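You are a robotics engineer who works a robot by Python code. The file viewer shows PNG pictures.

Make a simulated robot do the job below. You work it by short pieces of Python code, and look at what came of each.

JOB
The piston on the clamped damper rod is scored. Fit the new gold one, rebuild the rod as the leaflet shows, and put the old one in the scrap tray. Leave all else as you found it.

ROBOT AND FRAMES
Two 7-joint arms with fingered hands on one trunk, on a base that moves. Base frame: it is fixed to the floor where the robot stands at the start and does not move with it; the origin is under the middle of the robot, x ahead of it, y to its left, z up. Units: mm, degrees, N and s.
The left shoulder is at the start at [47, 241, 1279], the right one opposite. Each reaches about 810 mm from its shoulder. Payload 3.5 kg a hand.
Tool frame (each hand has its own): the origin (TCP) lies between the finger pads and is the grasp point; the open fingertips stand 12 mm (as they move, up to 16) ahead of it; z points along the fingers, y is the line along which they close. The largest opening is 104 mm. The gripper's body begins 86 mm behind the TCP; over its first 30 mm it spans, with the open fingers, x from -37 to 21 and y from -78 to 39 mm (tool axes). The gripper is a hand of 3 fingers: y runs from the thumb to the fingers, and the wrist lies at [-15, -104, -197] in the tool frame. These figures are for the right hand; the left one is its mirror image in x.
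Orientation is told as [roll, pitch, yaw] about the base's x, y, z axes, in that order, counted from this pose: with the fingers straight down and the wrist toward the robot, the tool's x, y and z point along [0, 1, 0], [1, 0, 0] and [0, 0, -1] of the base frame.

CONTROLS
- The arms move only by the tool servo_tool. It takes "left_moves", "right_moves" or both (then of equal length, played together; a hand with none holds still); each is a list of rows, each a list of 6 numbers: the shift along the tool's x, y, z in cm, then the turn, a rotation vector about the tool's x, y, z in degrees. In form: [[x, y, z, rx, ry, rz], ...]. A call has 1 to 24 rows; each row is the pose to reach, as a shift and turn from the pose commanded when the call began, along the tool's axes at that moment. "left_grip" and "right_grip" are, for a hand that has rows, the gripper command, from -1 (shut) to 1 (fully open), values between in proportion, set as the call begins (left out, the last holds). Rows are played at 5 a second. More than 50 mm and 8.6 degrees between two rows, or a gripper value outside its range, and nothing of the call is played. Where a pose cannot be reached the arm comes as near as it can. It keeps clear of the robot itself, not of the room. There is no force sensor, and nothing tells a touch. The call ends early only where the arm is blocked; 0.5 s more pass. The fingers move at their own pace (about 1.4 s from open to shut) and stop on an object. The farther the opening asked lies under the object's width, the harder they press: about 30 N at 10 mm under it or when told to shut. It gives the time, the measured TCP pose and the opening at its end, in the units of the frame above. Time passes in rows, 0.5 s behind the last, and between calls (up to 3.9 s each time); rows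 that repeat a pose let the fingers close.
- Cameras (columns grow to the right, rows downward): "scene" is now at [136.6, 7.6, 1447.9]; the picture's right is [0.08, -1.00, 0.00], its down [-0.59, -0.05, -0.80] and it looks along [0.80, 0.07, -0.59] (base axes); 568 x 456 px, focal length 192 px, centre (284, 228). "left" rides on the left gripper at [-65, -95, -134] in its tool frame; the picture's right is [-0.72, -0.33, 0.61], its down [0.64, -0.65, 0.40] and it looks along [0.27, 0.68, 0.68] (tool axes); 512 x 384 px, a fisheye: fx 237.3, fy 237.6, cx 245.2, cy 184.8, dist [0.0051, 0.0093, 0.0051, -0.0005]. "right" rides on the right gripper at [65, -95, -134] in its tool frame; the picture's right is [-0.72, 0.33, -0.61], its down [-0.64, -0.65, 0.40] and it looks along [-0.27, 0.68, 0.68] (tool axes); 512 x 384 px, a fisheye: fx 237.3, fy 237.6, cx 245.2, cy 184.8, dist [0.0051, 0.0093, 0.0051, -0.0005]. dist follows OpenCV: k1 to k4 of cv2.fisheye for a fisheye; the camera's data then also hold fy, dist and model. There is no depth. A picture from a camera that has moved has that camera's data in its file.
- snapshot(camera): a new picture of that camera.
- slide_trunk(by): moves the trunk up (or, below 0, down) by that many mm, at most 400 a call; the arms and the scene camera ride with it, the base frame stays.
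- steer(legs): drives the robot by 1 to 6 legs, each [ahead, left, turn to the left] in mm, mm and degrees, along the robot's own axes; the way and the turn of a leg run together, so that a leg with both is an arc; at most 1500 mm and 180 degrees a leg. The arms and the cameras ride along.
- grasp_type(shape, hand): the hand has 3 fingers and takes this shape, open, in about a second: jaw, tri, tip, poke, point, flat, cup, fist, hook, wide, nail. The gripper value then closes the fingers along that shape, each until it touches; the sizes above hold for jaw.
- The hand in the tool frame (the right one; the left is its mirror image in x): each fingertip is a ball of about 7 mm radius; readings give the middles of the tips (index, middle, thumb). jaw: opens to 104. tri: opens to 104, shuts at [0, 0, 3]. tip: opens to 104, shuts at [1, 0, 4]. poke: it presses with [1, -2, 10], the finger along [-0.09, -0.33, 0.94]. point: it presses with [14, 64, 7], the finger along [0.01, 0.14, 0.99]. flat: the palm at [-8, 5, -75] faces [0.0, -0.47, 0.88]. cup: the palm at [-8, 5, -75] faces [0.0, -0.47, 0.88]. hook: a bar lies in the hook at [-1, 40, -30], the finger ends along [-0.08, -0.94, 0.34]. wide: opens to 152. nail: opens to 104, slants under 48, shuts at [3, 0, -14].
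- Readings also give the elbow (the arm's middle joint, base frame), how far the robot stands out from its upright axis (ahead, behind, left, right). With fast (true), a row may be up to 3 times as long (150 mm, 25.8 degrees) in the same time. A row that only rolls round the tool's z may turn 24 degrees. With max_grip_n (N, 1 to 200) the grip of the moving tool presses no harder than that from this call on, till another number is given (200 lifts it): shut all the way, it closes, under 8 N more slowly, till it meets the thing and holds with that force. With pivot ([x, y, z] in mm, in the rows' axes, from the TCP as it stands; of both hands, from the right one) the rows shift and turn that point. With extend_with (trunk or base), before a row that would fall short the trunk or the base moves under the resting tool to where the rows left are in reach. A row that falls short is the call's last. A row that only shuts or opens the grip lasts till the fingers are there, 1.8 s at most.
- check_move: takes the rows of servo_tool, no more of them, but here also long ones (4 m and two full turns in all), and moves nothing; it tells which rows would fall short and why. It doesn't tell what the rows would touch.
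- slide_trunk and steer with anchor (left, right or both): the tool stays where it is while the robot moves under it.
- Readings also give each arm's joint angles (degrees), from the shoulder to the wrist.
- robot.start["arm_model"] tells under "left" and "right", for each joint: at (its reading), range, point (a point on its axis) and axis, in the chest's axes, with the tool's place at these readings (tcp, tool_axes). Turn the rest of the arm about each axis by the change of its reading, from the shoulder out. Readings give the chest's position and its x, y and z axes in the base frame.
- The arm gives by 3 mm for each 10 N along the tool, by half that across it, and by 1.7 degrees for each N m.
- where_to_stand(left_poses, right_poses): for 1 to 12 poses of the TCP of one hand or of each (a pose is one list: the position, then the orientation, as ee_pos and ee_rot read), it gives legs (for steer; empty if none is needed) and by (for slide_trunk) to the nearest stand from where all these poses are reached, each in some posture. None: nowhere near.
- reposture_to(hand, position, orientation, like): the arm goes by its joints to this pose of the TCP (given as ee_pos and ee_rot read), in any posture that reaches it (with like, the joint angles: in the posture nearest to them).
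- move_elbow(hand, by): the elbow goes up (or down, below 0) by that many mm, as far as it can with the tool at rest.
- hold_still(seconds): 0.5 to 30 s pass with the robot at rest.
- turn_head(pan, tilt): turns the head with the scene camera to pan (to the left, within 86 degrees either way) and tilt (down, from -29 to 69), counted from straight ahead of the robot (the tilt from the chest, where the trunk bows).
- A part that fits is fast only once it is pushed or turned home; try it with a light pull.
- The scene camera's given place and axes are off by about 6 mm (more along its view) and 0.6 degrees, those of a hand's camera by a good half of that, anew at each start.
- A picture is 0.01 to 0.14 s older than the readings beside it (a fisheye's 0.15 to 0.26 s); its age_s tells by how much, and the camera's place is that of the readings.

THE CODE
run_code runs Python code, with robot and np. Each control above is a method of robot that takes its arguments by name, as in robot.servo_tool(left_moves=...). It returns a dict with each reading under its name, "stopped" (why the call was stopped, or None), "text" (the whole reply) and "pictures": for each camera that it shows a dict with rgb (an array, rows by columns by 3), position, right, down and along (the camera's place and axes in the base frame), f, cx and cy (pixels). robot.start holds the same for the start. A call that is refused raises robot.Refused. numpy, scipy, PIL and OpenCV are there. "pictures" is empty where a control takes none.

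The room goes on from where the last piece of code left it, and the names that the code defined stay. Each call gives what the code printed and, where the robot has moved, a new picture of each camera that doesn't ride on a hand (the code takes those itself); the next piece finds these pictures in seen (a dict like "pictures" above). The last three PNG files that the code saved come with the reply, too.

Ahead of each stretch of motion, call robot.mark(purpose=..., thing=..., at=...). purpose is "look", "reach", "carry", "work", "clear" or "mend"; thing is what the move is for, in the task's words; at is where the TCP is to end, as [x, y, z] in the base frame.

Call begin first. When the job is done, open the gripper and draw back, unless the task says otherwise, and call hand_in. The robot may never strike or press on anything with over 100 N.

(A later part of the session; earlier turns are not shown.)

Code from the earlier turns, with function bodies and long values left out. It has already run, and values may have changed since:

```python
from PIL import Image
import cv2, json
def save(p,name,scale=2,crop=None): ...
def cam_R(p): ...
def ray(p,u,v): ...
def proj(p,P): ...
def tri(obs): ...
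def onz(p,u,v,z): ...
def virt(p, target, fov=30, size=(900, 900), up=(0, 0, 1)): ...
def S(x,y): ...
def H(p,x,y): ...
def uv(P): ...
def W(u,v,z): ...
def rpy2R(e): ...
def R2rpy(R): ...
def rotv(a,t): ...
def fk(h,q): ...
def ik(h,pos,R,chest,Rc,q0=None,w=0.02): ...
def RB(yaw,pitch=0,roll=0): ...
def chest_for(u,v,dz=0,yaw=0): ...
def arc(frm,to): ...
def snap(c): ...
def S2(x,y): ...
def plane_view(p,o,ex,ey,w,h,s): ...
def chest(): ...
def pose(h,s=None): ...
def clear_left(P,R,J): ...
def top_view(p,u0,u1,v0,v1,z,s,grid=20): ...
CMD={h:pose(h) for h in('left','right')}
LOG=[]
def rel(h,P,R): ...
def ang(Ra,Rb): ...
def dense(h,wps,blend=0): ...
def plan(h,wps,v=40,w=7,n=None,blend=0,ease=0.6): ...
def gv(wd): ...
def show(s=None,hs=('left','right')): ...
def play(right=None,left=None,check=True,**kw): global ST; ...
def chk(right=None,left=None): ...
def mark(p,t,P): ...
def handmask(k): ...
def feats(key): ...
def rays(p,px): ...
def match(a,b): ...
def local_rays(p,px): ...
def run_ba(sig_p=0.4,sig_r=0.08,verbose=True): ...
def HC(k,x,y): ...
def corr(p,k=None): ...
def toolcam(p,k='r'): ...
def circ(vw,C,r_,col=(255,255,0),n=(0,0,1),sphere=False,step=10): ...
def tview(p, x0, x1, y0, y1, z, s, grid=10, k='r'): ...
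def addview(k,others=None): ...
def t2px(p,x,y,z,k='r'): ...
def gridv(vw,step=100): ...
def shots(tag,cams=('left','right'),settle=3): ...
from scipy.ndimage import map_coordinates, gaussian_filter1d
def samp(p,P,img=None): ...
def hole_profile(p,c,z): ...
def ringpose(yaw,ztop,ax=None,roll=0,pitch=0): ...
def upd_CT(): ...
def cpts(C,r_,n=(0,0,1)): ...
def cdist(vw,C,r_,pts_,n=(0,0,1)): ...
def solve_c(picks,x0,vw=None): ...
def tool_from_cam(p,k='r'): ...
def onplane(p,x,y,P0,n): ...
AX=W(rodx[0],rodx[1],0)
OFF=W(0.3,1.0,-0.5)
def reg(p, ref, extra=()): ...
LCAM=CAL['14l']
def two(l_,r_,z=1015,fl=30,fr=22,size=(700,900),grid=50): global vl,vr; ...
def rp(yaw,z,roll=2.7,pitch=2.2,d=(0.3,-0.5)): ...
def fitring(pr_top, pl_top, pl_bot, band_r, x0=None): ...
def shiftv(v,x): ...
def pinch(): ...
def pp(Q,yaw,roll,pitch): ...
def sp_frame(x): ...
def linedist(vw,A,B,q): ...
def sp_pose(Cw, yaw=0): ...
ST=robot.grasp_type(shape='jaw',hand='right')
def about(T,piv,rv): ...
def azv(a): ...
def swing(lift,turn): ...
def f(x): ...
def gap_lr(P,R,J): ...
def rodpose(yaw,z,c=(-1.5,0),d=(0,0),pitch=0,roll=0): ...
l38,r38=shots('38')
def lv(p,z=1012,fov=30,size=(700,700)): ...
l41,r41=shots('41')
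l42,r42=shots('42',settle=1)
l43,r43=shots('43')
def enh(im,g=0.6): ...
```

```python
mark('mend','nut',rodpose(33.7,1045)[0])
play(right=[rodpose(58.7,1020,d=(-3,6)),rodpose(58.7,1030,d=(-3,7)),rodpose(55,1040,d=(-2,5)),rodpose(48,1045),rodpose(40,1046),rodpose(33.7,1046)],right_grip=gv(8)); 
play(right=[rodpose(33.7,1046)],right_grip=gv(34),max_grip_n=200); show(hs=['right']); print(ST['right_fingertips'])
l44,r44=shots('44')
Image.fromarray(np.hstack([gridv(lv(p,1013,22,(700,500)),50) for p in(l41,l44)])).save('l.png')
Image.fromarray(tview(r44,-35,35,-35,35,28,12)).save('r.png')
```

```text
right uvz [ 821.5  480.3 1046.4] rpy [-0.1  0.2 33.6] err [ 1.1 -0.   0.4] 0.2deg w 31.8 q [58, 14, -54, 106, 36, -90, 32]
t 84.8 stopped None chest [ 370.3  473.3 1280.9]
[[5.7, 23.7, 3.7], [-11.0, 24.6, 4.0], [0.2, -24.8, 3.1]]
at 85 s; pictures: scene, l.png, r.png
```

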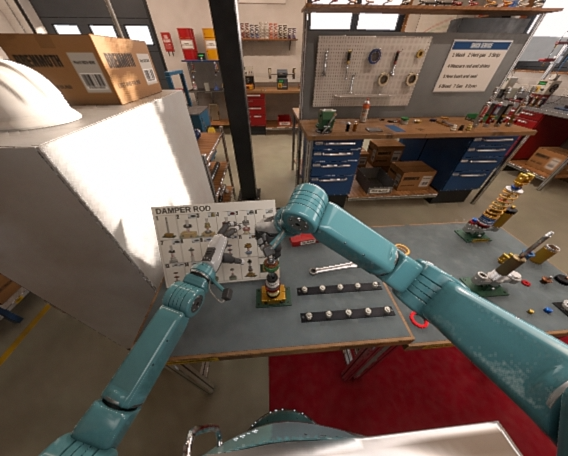

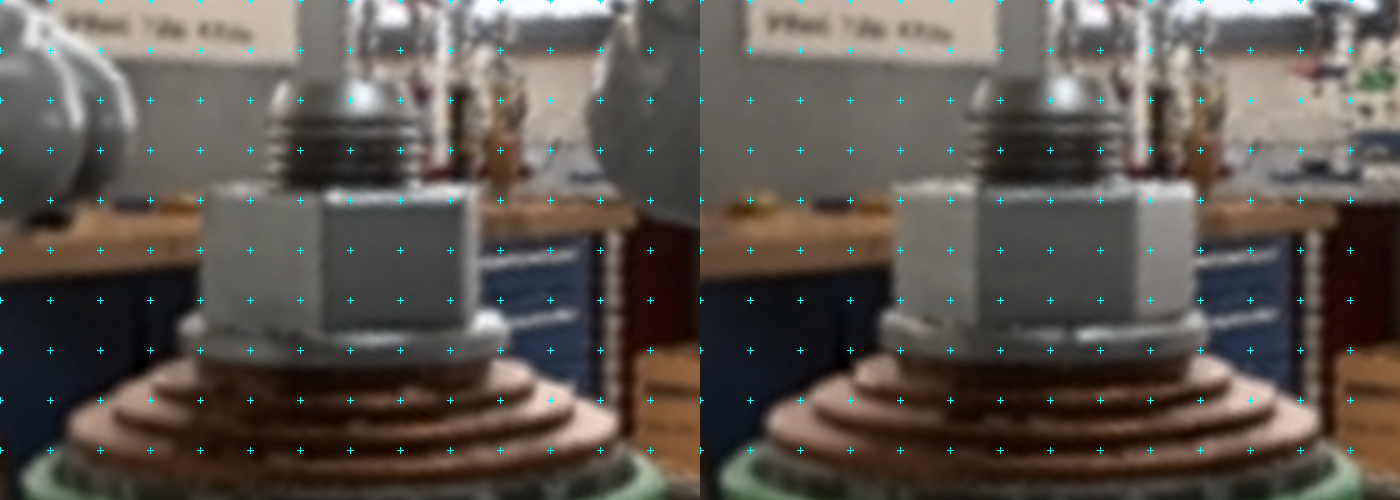

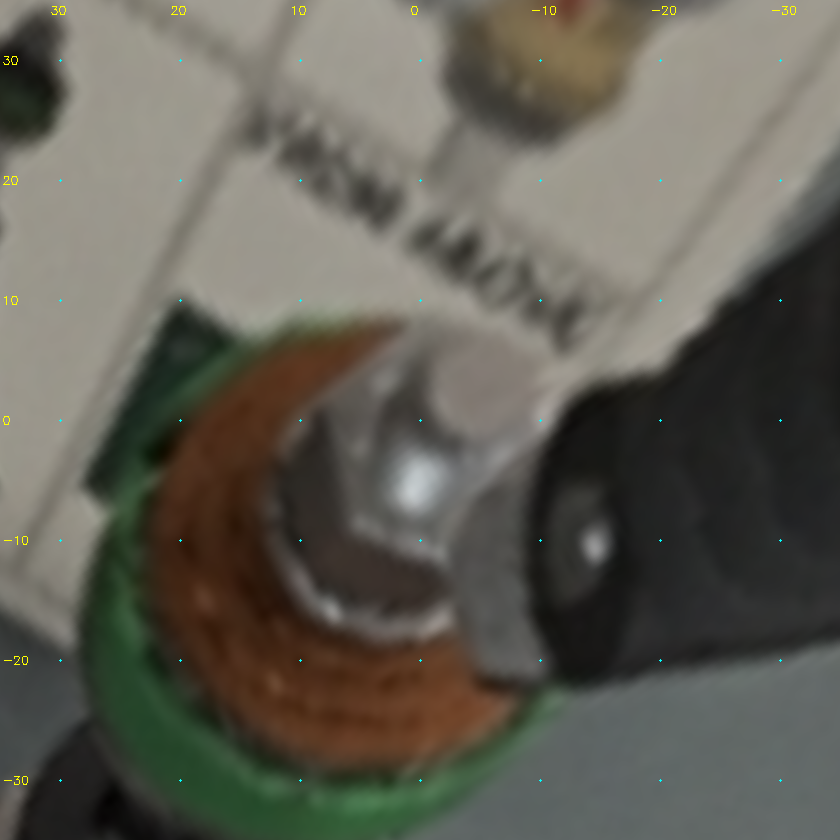

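```python
mark('reach','nut',rodpose(15,1016.5,c=(1,0))[0])
ST=robot.grasp_type(shape='tip',hand='right')
def npose(yaw,z,d=(0,0)): return rodpose(yaw,z,c=(1,0),d=d)
play(right=plan('right',[npose(15,1032),npose(15,1016.5)],n=7,blend=6),right_grip=gv(32)); show(hs=['right']); print(ST['right_fingertips'])
l45,r45=shots('45')
Image.fromarray(enh(gridv(lv(l45,1015,36,(1100,800)),50),0.8)).save('l.png')
Image.fromarray(enh(tview(r45,-35,35,-35,35,-9,12))).save('r.png')
```

```text
right uvz [ 821.2  476.9 1016. ] rpy [ 0.   0.  14.8] err [-0.3 -1.2 -0.5] 0.2deg w 30.3 q [57, 12, -60, 106, 25, -95, 52]
t 87.9 stopped None chest [ 371.1  472.6 1281.4]
[[-0.1, 22.9, 3.8], [-8.5, -4.1, -47.2], [0.4, -23.5, 3.1]]
at 88 s; pictures: scene, l.png, r.png
```

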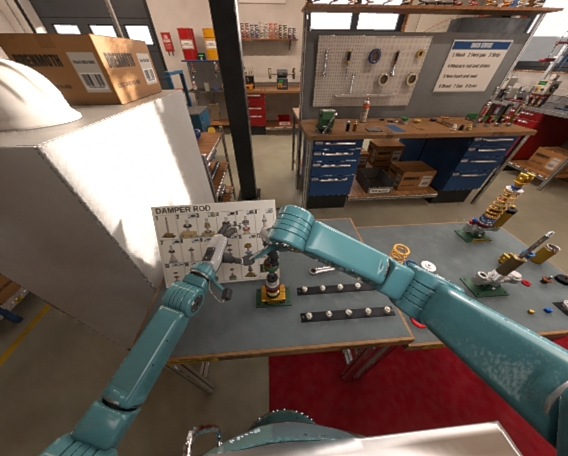

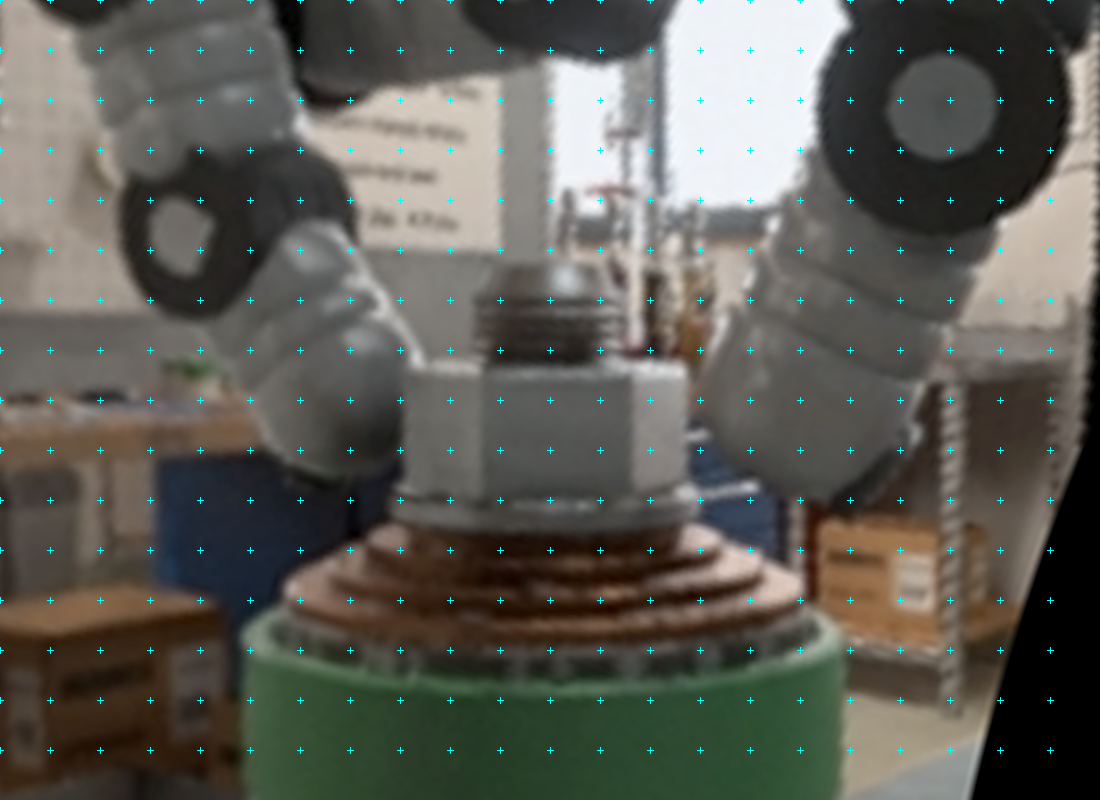

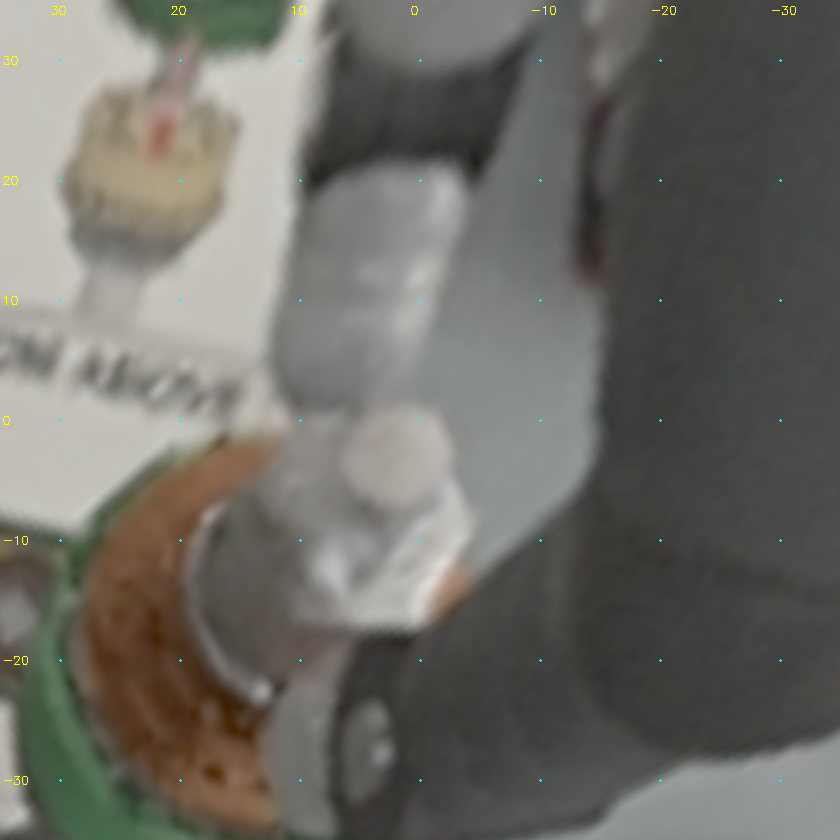

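```python
play(right=[npose(15,1015.3)]*2,right_grip=-1,max_grip_n=8); show(hs=['right']); print(ST['right_fingertips'])
mark('work','nut, unscrew',npose(135,1015.8)[0])
def turn(y0,y1,z0,z1,n=None,d=(0,0)):
    n=n or int(np.ceil(abs(y1-y0)/19.5)); t=np.arange(1,n+1)/n; e=0.6*t+0.4*(3*t*t-2*t**3)
    return [npose(y0+(y1-y0)*k,z0+(z1-z0)*k,d) for k in e]
pr=turn(15,135,1015.3,1015.8,8); chk(pr)
play(right=pr); show(hs=['right']); print(ST['right_fingertips'])
l46,r46=shots('46')
Image.fromarray(enh(gridv(lv(l46,1015,36,(1100,800)),50),0.8)).save('l.png')
Image.fromarray(enh(tview(r46,-35,35,-35,35,-9,12))).save('r.png')
```

```text
right uvz [ 822.6  476.8 1017.6] rpy [ 0.1 -0.2 14.7] err [ 1.1 -1.3  2.3] 0.4deg w 10.4 q [57, 13, -60, 106, 25, -94, 52]
t 88.8 stopped None chest [ 370.9  472.6 1281.5]
[[1.7, 13.2, 5.0], [-8.7, -3.0, -46.7], [0.1, -15.8, 2.5]]
every row is in reach
right fingertips at the last pose, as now bent (base frame): [[949.0, 11.0, 1010.0], [961.0, -1.0, 1063.0], [955.0, -13.0, 1012.0]]
right uvz [ 822.   478.9 1019.3] rpy [  0.2  -0.2 135.1] err [ 0.1 -0.9  3.5] 0.3deg w 0.0 q [75, 1, -60, 49, 94, -99, -88]
t 91.7 stopped None chest [ 370.6  472.7 1281.4]
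[[0.4, 8.3, 5.3], [-8.5, -2.3, -58.9], [-0.6, -12.6, 4.3]]
at 92 s; pictures: scene, l.png, r.png
```

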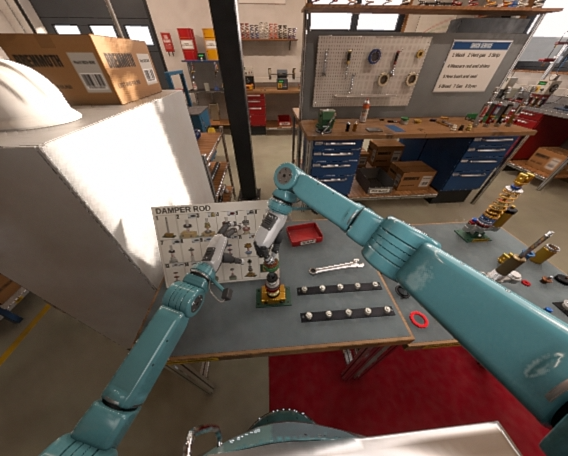

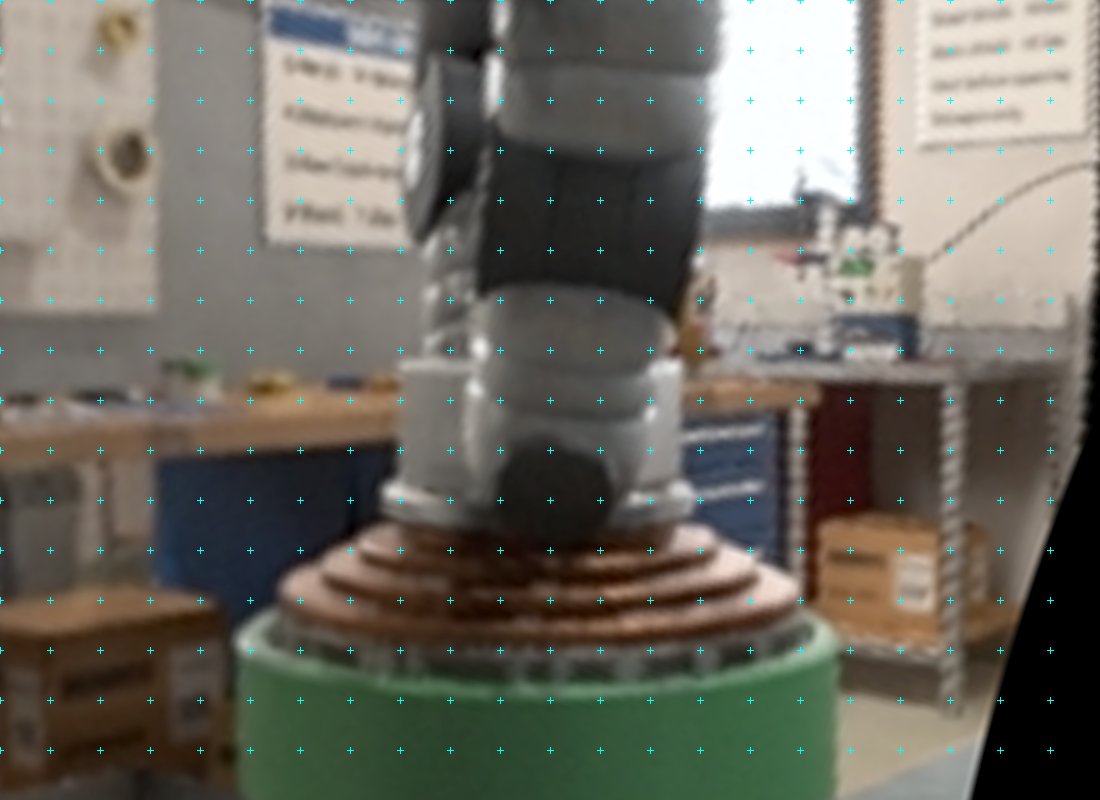

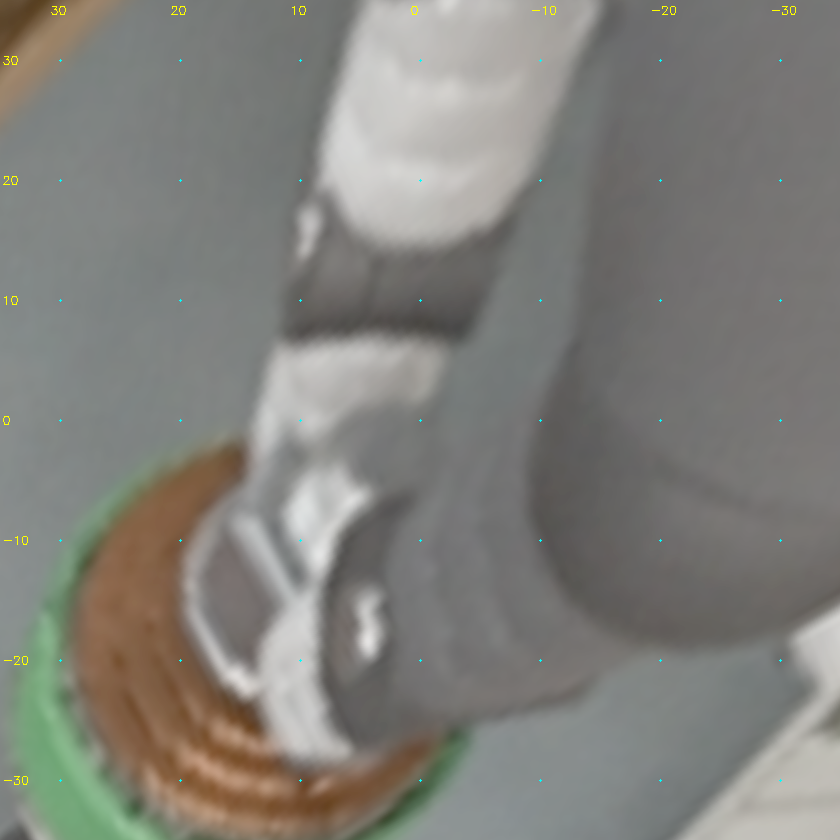

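```python
mark('work','nut, fresh grip',npose(15,1016)[0])
play(right=[npose(135,1017),npose(135,1017.5)]+turn(135,15,1018,1016,7),right_grip=gv(32)); show(hs=['right']); print(ST['right_fingertips'])
l47,r47=shots('47')
Image.fromarray(enh(np.hstack([gridv(lv(p,1013,22,(700,600)),50) for p in(l45,l47)]),0.8)).save('l.png')
Image.fromarray(enh(tview(r47,-35,35,-35,35,-9,12))).save('r.png')
```

```text
right uvz [ 822.9  477.4 1017.1] rpy [ 0.   0.  14.6] err [ 1.5 -0.7  1.1] 0.4deg w 33.2 q [59, 13, -63, 106, 27, -94, 55]
t 94.1 stopped None chest [ 371.5  473.6 1279.5]
[[0.5, 22.8, 3.5], [-9.5, -4.2, -46.6], [0.2, -24.9, 2.6]]
at 94 s; pictures: scene, l.png, r.png
```

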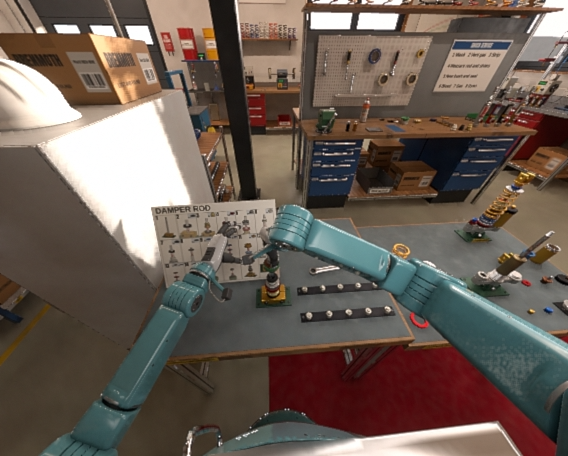

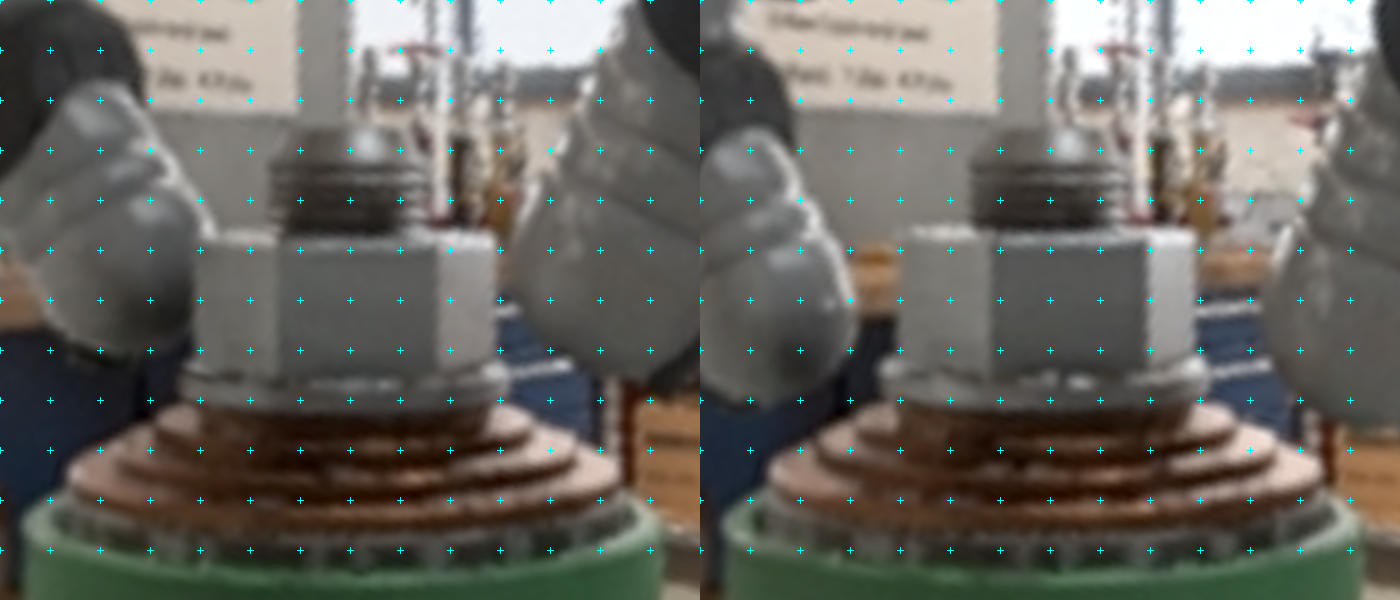

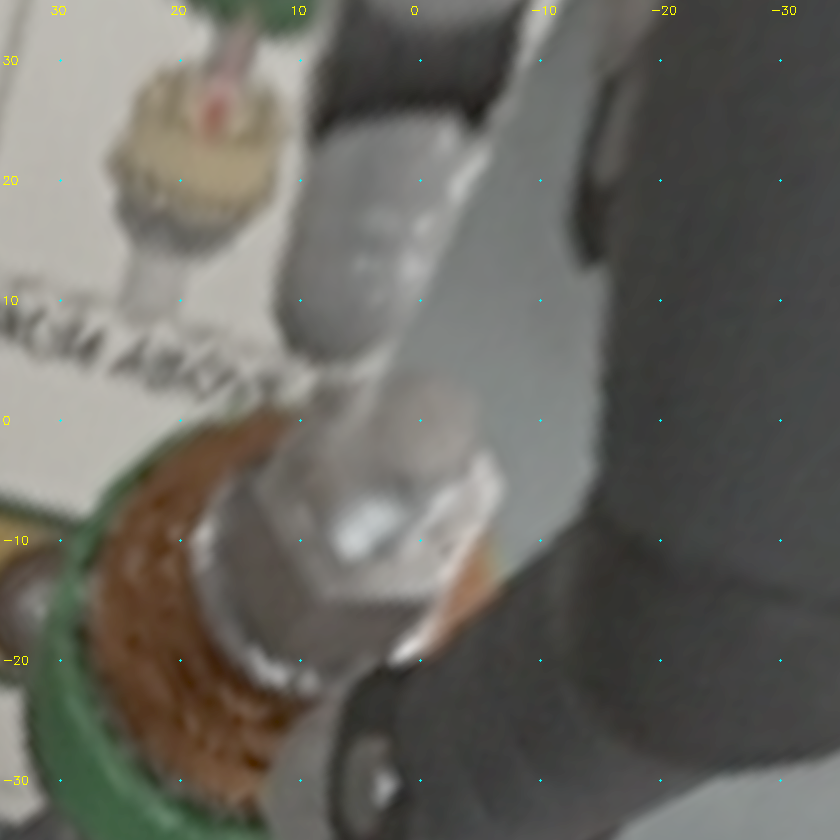

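```python
l48,r48=shots('48',settle=0)
def side(p,z0=995,z1=1040,hw=27,s=14,dist=0):
    # upright plane through the rod's axis, square to the left camera's line of sight
    cam=reg(p,LCAM); a=AX-cam['position']; a[2]=0; a/=np.linalg.norm(a); ex=np.cross(a,[0,0,1.])
    return plane_view(cam,AX-a*dist-ex*hw+[0,0,z1],ex,np.array([0,0,-1.]),2*hw,z1-z0,s)
def ruler(im,z0,z1,hw=27,s=14):
    im=im.copy()
    for z in range(int(z0)+1,int(z1)):
        y=int(round((z1-z)*s)); cv2.line(im,(0,y),(14 if z%5==0 else 6,y),(255,255,0),1)
        if z%5==0:
            cv2.putText(im,'%d'%z,(16,y+4),0,0.4,(255,255,0),1)
            for x in range(-int(hw)//5*5+5,int(hw),5): cv2.circle(im,(int(round((x+hw)*s)),y),1,(0,255,255) if x else (255,0,0),-1)
    return im
ims=[side(p,998,1030,14,16,9.5) for p in(l38,l44,l48)]
Image.fromarray(np.hstack([ruler(enh(i,0.8),998,1030,14,16) for i in ims])).save('l.png')
for i in ims:
    g=i.astype(float).mean(2); prof=g[:,16*13:16*19].mean(1); d=gaussian_filter1d(prof,3,order=1)
    from scipy.signal import find_peaks
    print([(round(1030-k/16,2),round(d[k],1)) for k in find_peaks(abs(d),height=0.8)[0]])
```

```text
[(np.float64(1028.94), np.float64(-4.8)), (np.float64(1026.5), np.float64(2.3)), (np.float64(1023.31), np.float64(-6.5)), (np.float64(1022.56), np.float64(3.5)), (np.float64(1021.88), np.float64(-4.5)), (np.float64(1021.25), np.float64(1.1)), (np.float64(1020.75), np.float64(-2.2)), (np.float64(1020.19), np.float64(1.9)), (np.float64(1019.56), np.float64(-2.4)), (np.float64(1018.31), np.float64(9.2)), (np.float64(1017.38), np.float64(-9.4)), (np.float64(1009.38), np.float64(-1.5)), (np.float64(1008.44), np.float64(5.3)), (np.float64(1007.56), np.float64(-3.8)), (np.float64(1006.12), np.float64(-3.3)), (np.float64(1004.25), np.float64(3.9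)), (np.float64(1003.38), np.float64(-3.5)), (np.float64(1002.06), np.float64(5.4)), (np.float64(1001.12), np.float64(-5.1)), (np.float64(999.75), np.float64(5.0)), (np.float64(998.81), np.float64(-4.2))]
[(np.float64(1028.75), np.float64(-4.1)), (np.float64(1027.62), np.float64(-0.9)), (np.float64(1026.5), np.float64(3.0)), (np.float64(1022.94), np.float64(-6.0)), (np.float64(1022.25), np.float64(2.8)), (np.float64(1021.56), np.float64(-4.2)), (np.float64(1020.44), np.float64(-1.3)), (np.float64(1019.88), np.float64(1.5)), (np.float64(1019.25), np.float64(-1.9)), (np.float64(1017.94), np.float64(5.8)), (np.float64(1017.06), np.float64(-5.5)), (np.float64(1009.31), np.float64(-1.0)), (np.float64(1008.31), np.float64(6.7)), (np.float64(1007.44), np.float64(-5.9)), (np.float64(1006.0), np.float64(-2.7)), (np.float64(1004.19), np.float64(4.0)), (np.float64(1003.31), np.float64(-3.6)), (np.float64(1001.94), np.float64(4.2)), (np.float64(1001.0), np.float64(-4.2)), (np.float64(999.62), np.float64(4.6)), (np.float64(998.69), np.float64(-4.0))]
[(np.float64(1028.81), np.float64(-3.4)), (np.float64(1026.38), np.float64(1.8)), (np.float64(1025.5), np.float64(-1.9)), (np.float64(1022.94), np.float64(-4.7)), (np.float64(1022.19), np.float64(2.6)), (np.float64(1021.56), np.float64(-3.8)), (np.float64(1020.38), np.float64(-1.3)), (np.float64(1019.81), np.float64(0.9)), (np.float64(1019.25), np.float64(-1.8)), (np.float64(1018.25), np.float64(6.3)), (np.float64(1017.38), np.float64(-5.3)), (np.float64(1009.5), np.float64(-0.9)), (np.float64(1008.5), np.float64(2.6)), (np.float64(1007.62), np.float64(-1.8)), (np.float64(1006.19), np.float64(-2.5)), (np.float64(1004.25), np.float64(3.1)), (np.float64(1003.38), np.float64(-2.6)), (np.float64(1002.06), np.float64(3.5)), (np.float64(1001.19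), np.float64(-3.6)), (np.float64(999.75), np.float64(4.0)), (np.float64(998.81), np.float64(-3.4))]
at 94 s; pictures: l.png
```

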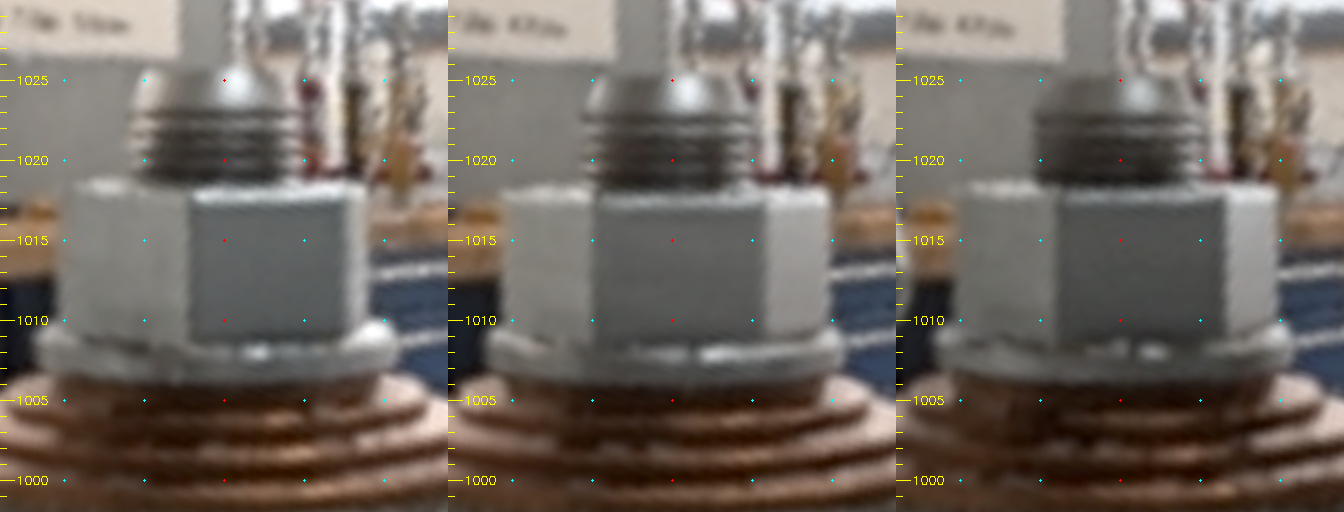

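```python
THB=np.array([0.3,-54.5,2.6]); YS=12
def tpose(az,r_,z,d=(0,0),yaw=None):
    R=RB(YS if yaw is None else yaw); return (AX+W(d[0],d[1],z)+OFF*[1,1,0]+azv(az)*r_-R@THB,R)
qq,e,J=ik('right',*tpose(0,16,1014),*chest(),q0=ST['right_joint angles']); print(qq,e,gap_lr(*tpose(90,16,1014),J))
mark('reach','nut',tpose(192,22,1014)[0])
T=tpose(192,23,1014)
play(right=plan('right',[T],n=5,ease=0),right_grip=gv(95),max_grip_n=200); show(hs=['right']); print(ST['right_fingertips'])
```

```text
[ 64.1   7.4 -61.3  86.7  27.5 -85.7  49.8] 0.004491043024571126 23.62964560085713
right uvz [ 852.1  484.5 1016.7] rpy [-0.2  0.  11.8] err [-0.  -0.9  0.1] 0.3deg w 95.4 q [61, 10, -62, 97, 26, -92, 54]
t 95.5 stopped None chest [ 371.5  473.6 1279.5]
[[0.6, 49.5, 5.1], [-9.5, -4.2, -46.6], [-0.5, -55.3, 3.0]]
at 95 s; pictures: scene
```

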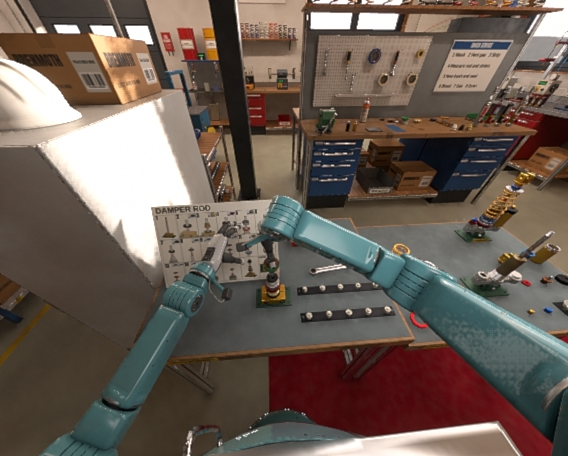

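```python
l49,r49=shots('49',settle=0)
Image.fromarray(ruler(enh(side(l49,990,1050,40,14),0.8),990,1050,40,14)).save('l.png'); save(r49,'r.png')
```

```text
at 95 s; pictures: l.png, r.png
```

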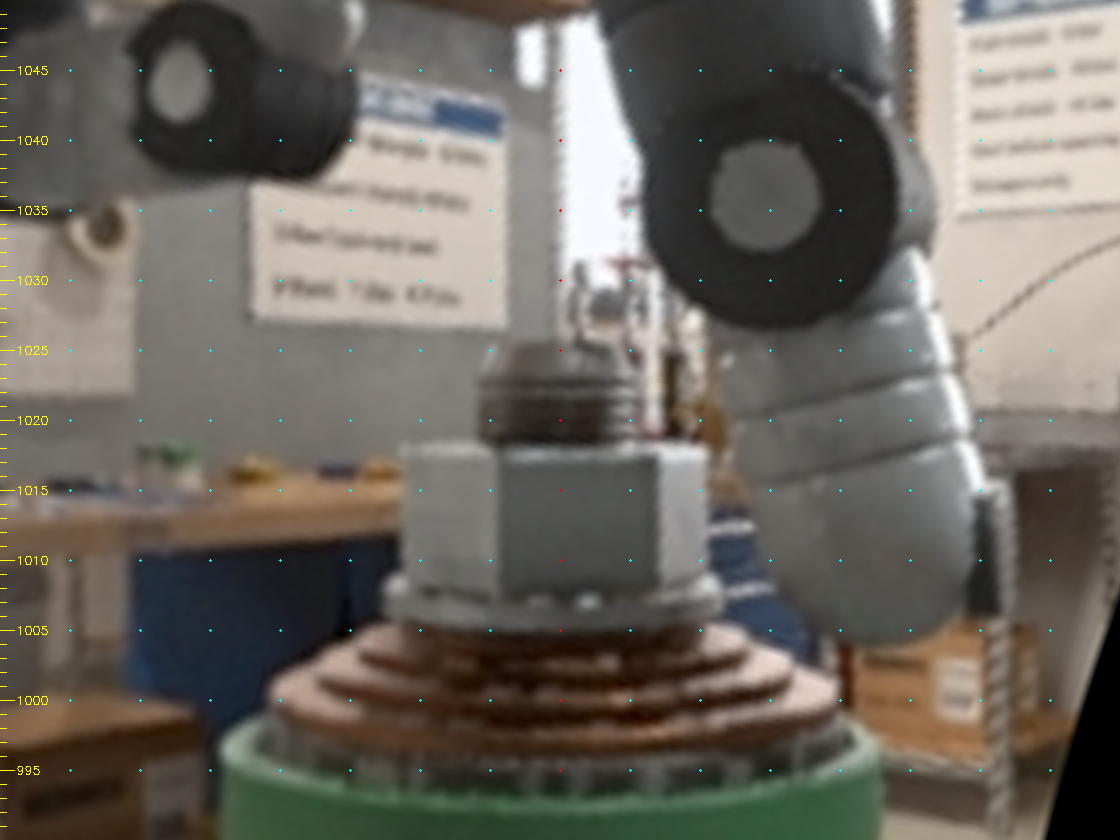

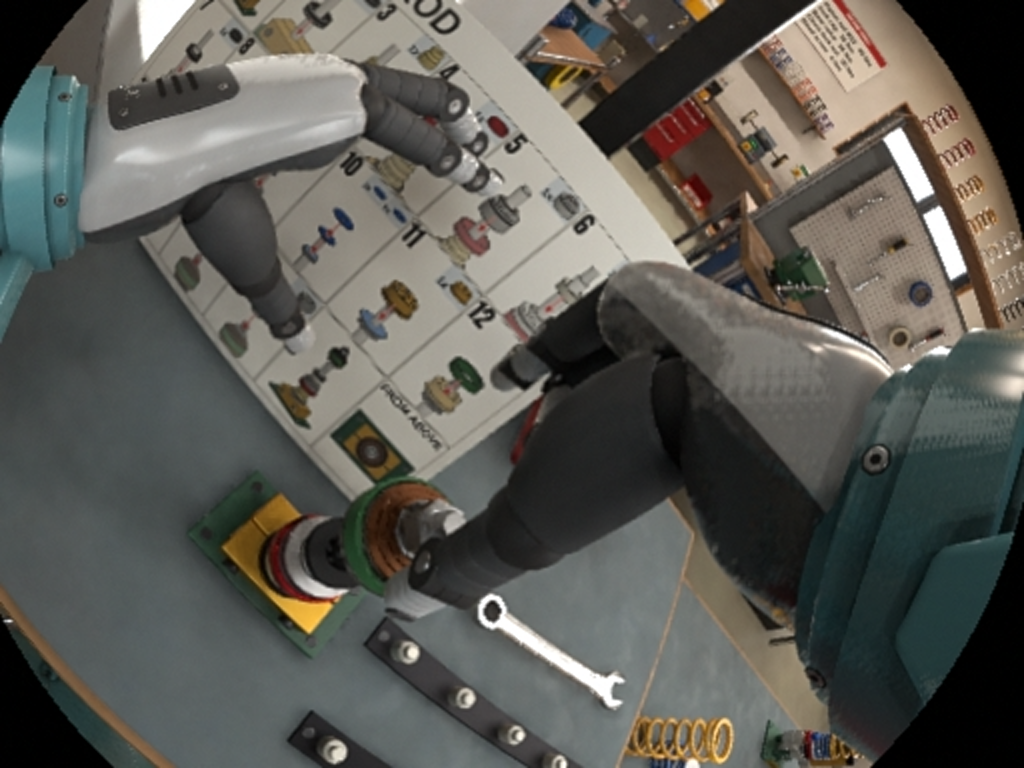

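```python
THB=np.array([-0.3,-44,3.0])
mark('work','nut, spin it up the thread',tpose(192,16.3,1017)[0])
play(right=plan('right',[tpose(192,21,1014.5)],n=3,ease=0),right_grip=gv(73)); print(ST['right_fingertips'])
def orbit(a0,turns,r_,z0,z1,per=12,lead=True):
    n=int(round(abs(turns)*per)); sg=np.sign(turns)
    return [tpose(a0+sg*360*k/per,r_+(1.5 if (k==1 and lead) else 0),z0+(z1-z0)*k/n) for k in range(1,n+1)]
play(right=orbit(192,2,16.3,1014.5,1016)); show(hs=['right']); print(ST['right_fingertips'])
```

```text
[[0.4, 45.1, 3.5], [-9.5, -4.2, -46.6], [0.5, -45.5, 3.7]]
right uvz [ 847.5  484.5 1019.2] rpy [-0.2  0.  11.8] err [-0.7 -0.6  0.2] 0.3deg w 72.4 q [60, 10, -62, 98, 25, -93, 54]
t 101.8 stopped None chest [ 371.5  472.8 1281. ]
[[-0.1, 43.6, 3.4], [-10.0, -3.9, -48.2], [0.3, -44.9, 3.2]]
at 102 s; pictures: scene
```

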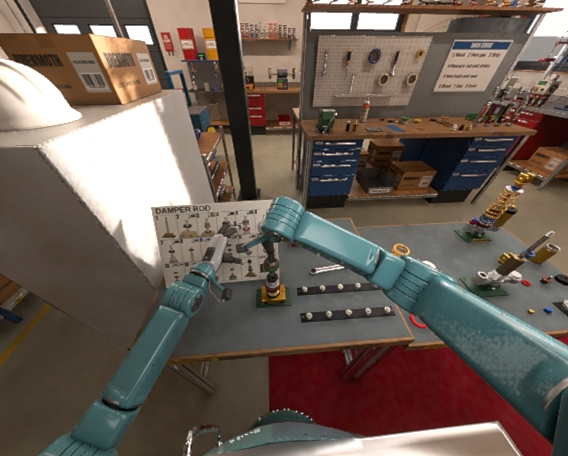

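```python
def look(tag,z0=990,z1=1050,hw=40,s=14,g=0.8,name='l.png'):
    l_,r_=shots(tag,settle=0); Image.fromarray(ruler(enh(side(l_,z0,z1,hw,s),g),z0,z1,hw,s)).save(name); return l_,r_
l50,r50=look('50')
```

```text
at 102 s; pictures: l.png
```

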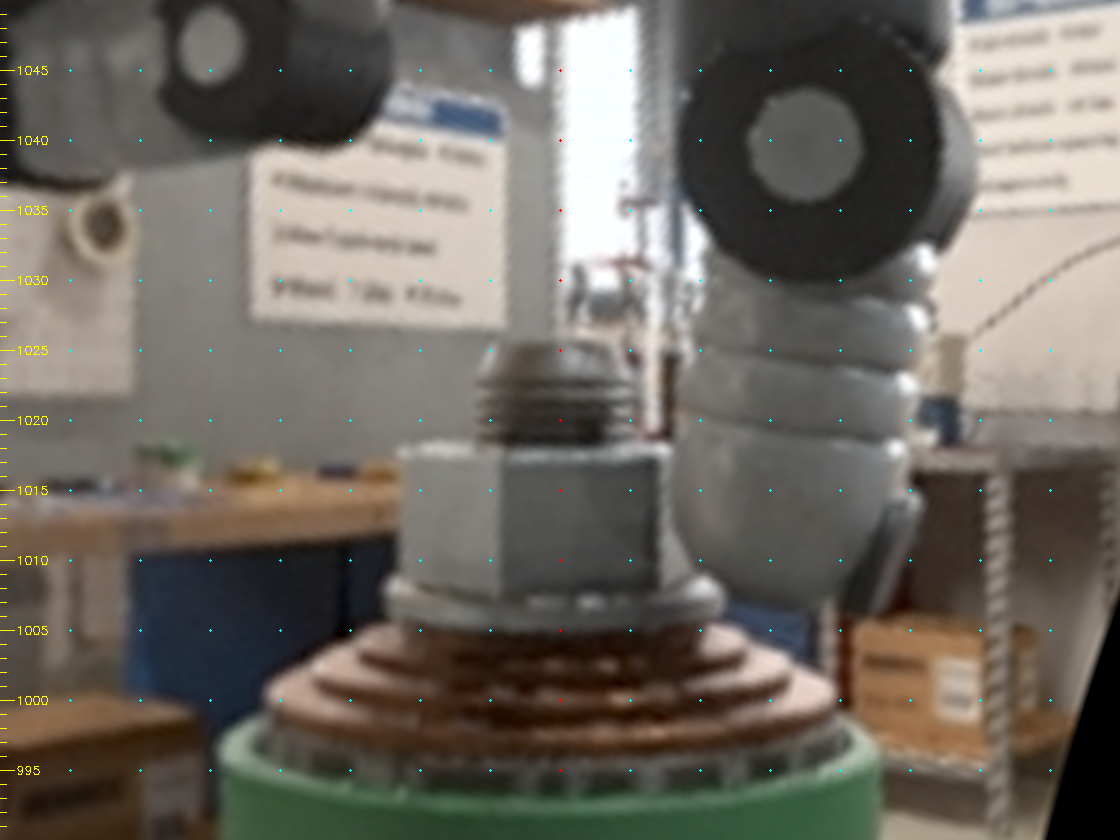

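```python
THB=np.array([0.3,-44.9,3.2])
play(right=orbit(192,1,13.6,1014.3,1014.8)); show(hs=['right']); print(ST['right_fingertips'])
```

```text
right uvz [ 851.3  484.7 1019.1] rpy [-0.2  0.1 11.7] err [-0.6 -0.6  1.1] 0.4deg w 79.9 q [61, 10, -62, 97, 26, -92, 54]
t 104.8 stopped None chest [ 371.8  472.5 1281.1]
[[-0.1, 43.6, 3.4], [-10.0, -3.9, -48.2], [-1.8, -62.6, -1.0]]
at 105 s; pictures: scene
```

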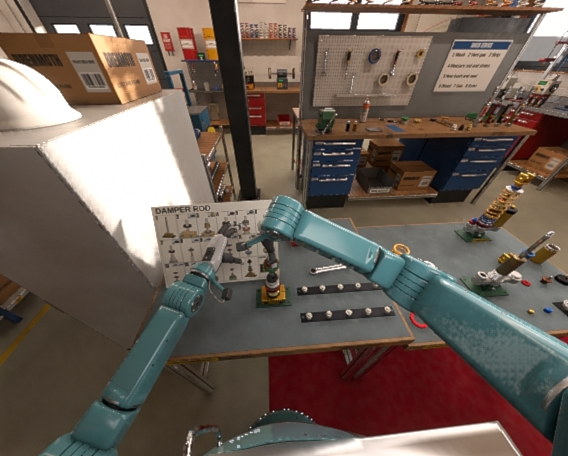

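```python
l51,r51=look('51')
```

```text
at 105 s; pictures: l.png
```

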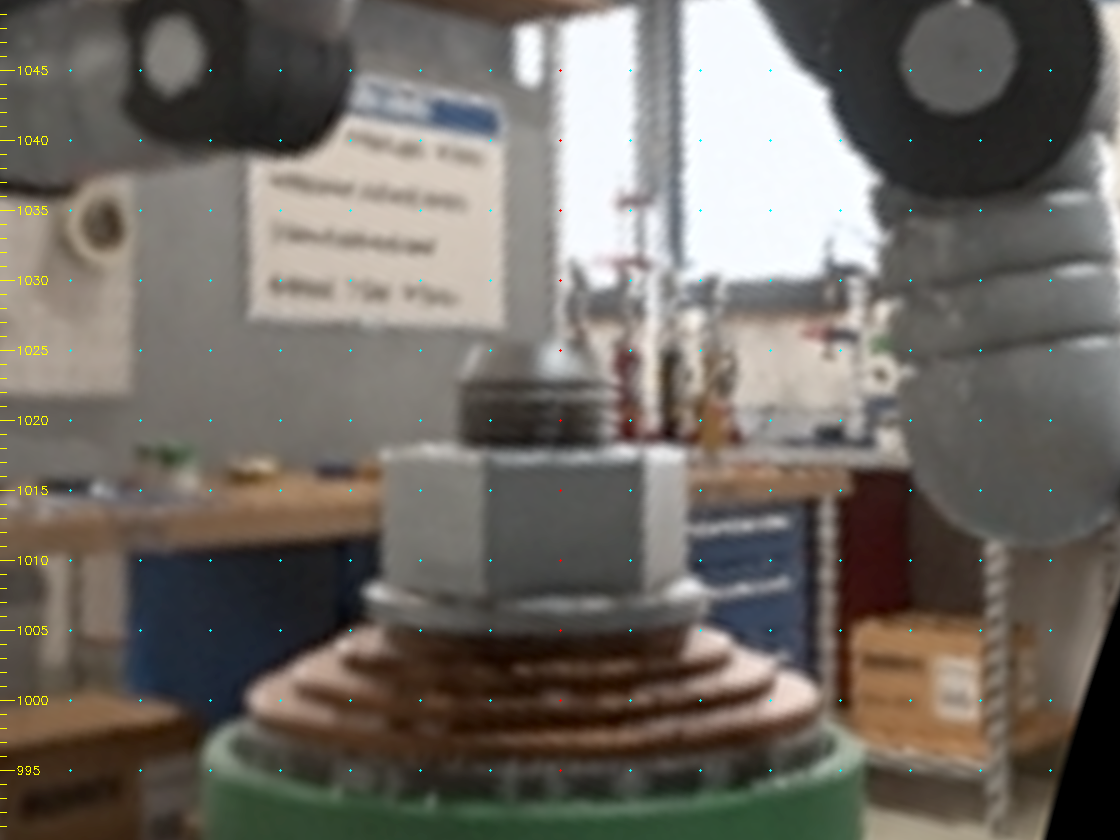

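```python
mark('work','nut, unscrew',npose(18,1017)[0])
Y0,Y1=18,138
play(right=plan('right',[npose(Y0,1017)],n=5,ease=0),right_grip=gv(31),max_grip_n=12); show(hs=['right']); print(ST['right_fingertips'])
def stroke(z,dz,a=None,b=None,close=13,back=True,zb=None,opn=30):
    a=Y0 if a is None else a; b=Y1 if b is None else b
    play(right=[npose(a,z)]*2+turn(a,b,z,z+dz),right_grip=gv(close)); s1=ST
    t=np.array(ST['right_fingertips']); info=(round(t[0,1]-t[2,1],1),t[0].tolist(),t[2].tolist(),uv(pose('right')[0]-CMD['right'][0]).round(1).tolist())
    if ST['stopped']: return None
    if back: play(right=[npose(b,z+dz)]+turn(b,a,z+dz,z+dz if zb is None else zb),right_grip=gv(opn))
    print(info,ST['clock']); return info
for k in range(3):
    if not stroke(1016.8+0.35*k,0.35): break
```

```text
right uvz [ 821.6  476.1 1017.4] rpy [-0.1  0.1 17.8] err [ 0.1 -2.   0.4] 0.2deg w 34.2 q [59, 14, -62, 106, 28, -92, 51]
t 106.4 stopped None chest [ 371.5  472.8 1281.1]
[[0.1, 21.9, 4.5], [-10.0, -3.9, -48.2], [-0.1, -25.9, 3.3]]
(np.float64(27.6), [0.3, 12.3, 4.6], [-1.4, -15.3, 2.6], [-0.9, 0.2, 0.5]) 112.5
(np.float64(30.3), [1.4, 14.4, 4.1], [1.0, -15.9, 2.9], [-0.6, -0.5, 0.5]) 118.4
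(np.float64(30.0), [-0.5, 13.0, 4.3], [1.0, -17.0, 3.3], [-0.8, -0.6, 1.4]) 124.5
at 125 s; pictures: scene
```

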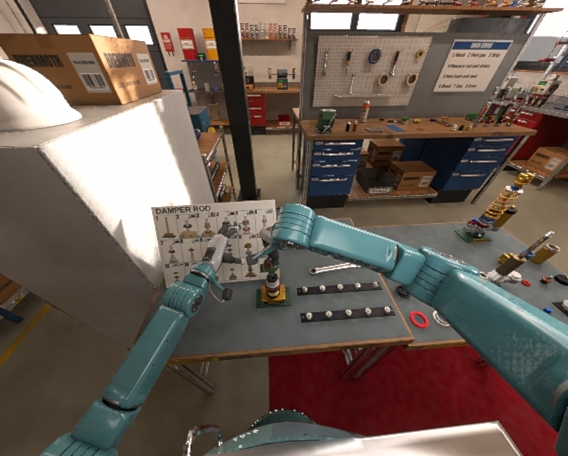

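```python
l52,r52=look('52')
```

```text
at 125 s; pictures: l.png
```

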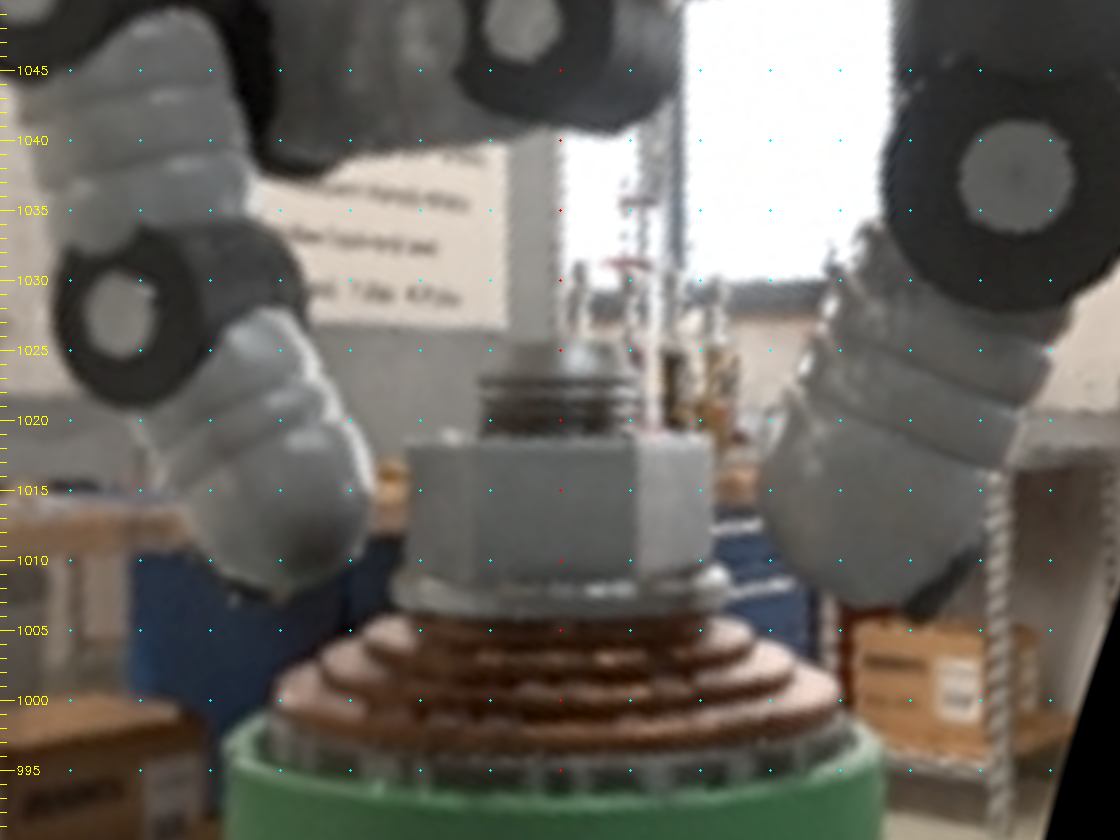

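```python
def edges(p,x0=-2,x1=3,z0=995,z1=1040,h=1.0):
    i=side(p,z0,z1,14,16,9.5); g=i.astype(float).mean(2); prof=g[:,int(16*(14+x0)):int(16*(14+x1))].mean(1); d=gaussian_filter1d(prof,3,order=1)
    return [(float(round(z1-k/16,2)),float(round(d[k],1))) for k in find_peaks(abs(d),height=h)[0]]
for p in(l48,l51,l52): print([e for e in edges(p) if e[0]<1027])
Image.fromarray(np.hstack([ruler(enh(side(p,995,1030,14,16,9.5),0.8),995,1030,14,16) for p in(l48,l51,l52)])).save('l.png')
```

```text
[(1026.31, 1.2), (1025.5, -1.8), (1022.94, -4.9), (1022.19, 2.1), (1021.5, -3.3), (1018.25, 7.5), (1017.38, -4.7), (1008.5, 3.3), (1007.62, -2.4), (1006.19, -2.7), (1004.25, 2.9), (1003.38, -2.4), (1002.12, 2.6), (1001.19, -2.7), (999.75, 3.9), (998.81, -3.1), (997.69, 1.9), (996.75, -1.1), (995.31, 1.3)]
[(1026.5, 1.6), (1024.81, 1.2), (1022.88, -6.3), (1022.12, 2.9), (1021.44, -4.3), (1019.12, -1.6), (1018.19, 7.7), (1017.25, -5.8), (1009.38, -1.2), (1008.38, 5.6), (1007.44, -4.5), (1006.0, -2.4), (1004.12, 2.8), (1003.19, -2.5), (1001.94, 2.6), (1001.0, -2.6), (999.5, 4.7), (998.62, -3.9), (997.5, 2.5), (996.56, -1.8)]
[(1026.38, 1.1), (1025.44, -2.4), (1023.0, -5.1), (1022.25, 2.0), (1021.56, -3.4), (1020.38, -1.1), (1019.0, 5.0), (1018.12, -2.1), (1009.25, 3.4), (1008.44, -2.9), (1007.06, -2.4), (1004.75, 3.2), (1003.88, -2.7), (1002.56, 3.7), (1001.56, -3.5), (1000.0, 4.0), (999.06, -2.8), (997.88, 2.7), (997.0, -1.8), (995.31, 2.9)]
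at 125 s; pictures: l.png
```

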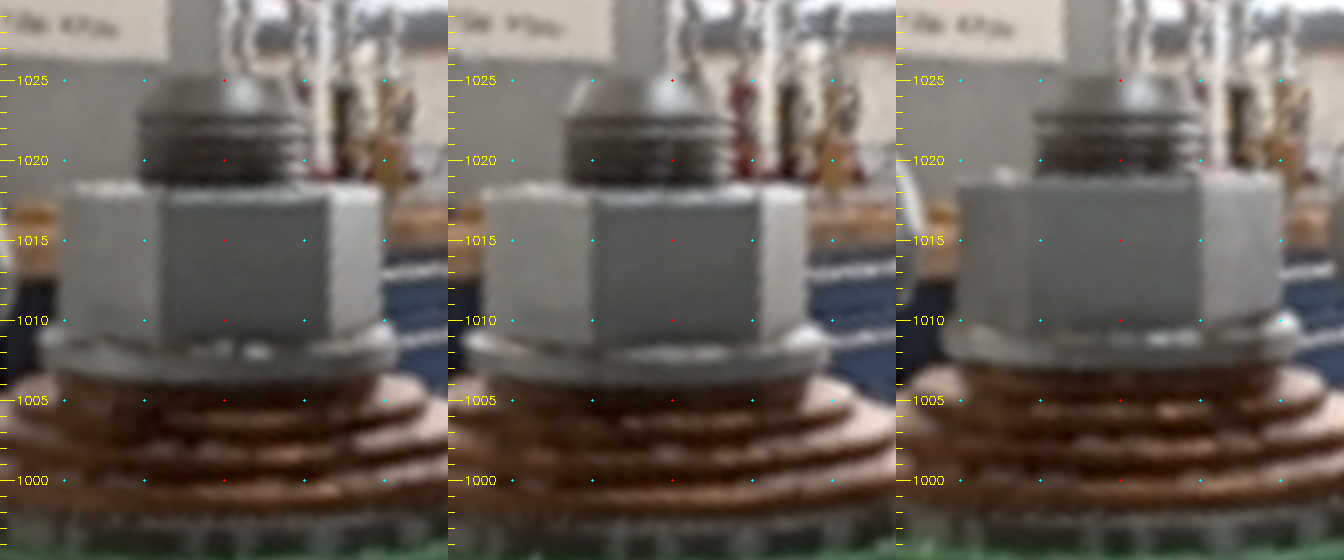

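```python
z=1017.6; ims=[]; iml=[]
play(right=[npose(10,z)]*2,right_grip=gv(12)); 
def grab():
    for _ in range(6): robot.snapshot(camera='right')
    r_=snap('right'); l_=snap('left'); ims.append(enh(tview(r_,-15,25,-30,15,1.5,9,5))); iml.append(enh(side(l_,1000,1030,20,9),0.7)); print(ST['right_fingertips'],ST['right_gripper_width'],uv(pose('right')[0]-CMD['right'][0]))
grab()
for a,b in((10,35),(35,80),(80,130)):
    play(right=turn(a,b,z,z)); grab()
Image.fromarray(np.vstack([np.hstack(ims),np.hstack(iml)])).save('a.png')
```

```text
[[0.2, 14.5, 3.8], [-9.1, -3.4, -47.6], [0.3, -17.8, 4.6]] 16.4 [0.6 0.6 0.3]
[[0.4, 12.8, 4.3], [-8.1, -3.0, -54.4], [1.3, -15.5, 2.3]] 15.7 [ 1.1 -0.5  2.1]
[[0.4, 12.8, 4.3], [-8.0, -2.6, -58.8], [0.4, -15.6, 3.1]] 14.8 [-2.  -0.9  1.6]
[[-0.3, 12.2, 3.6], [-8.0, -2.6, -58.8], [1.4, -16.0, 3.2]] 13.9 [-1.9  0.4  0.6]
at 129 s; pictures: scene, a.png
```

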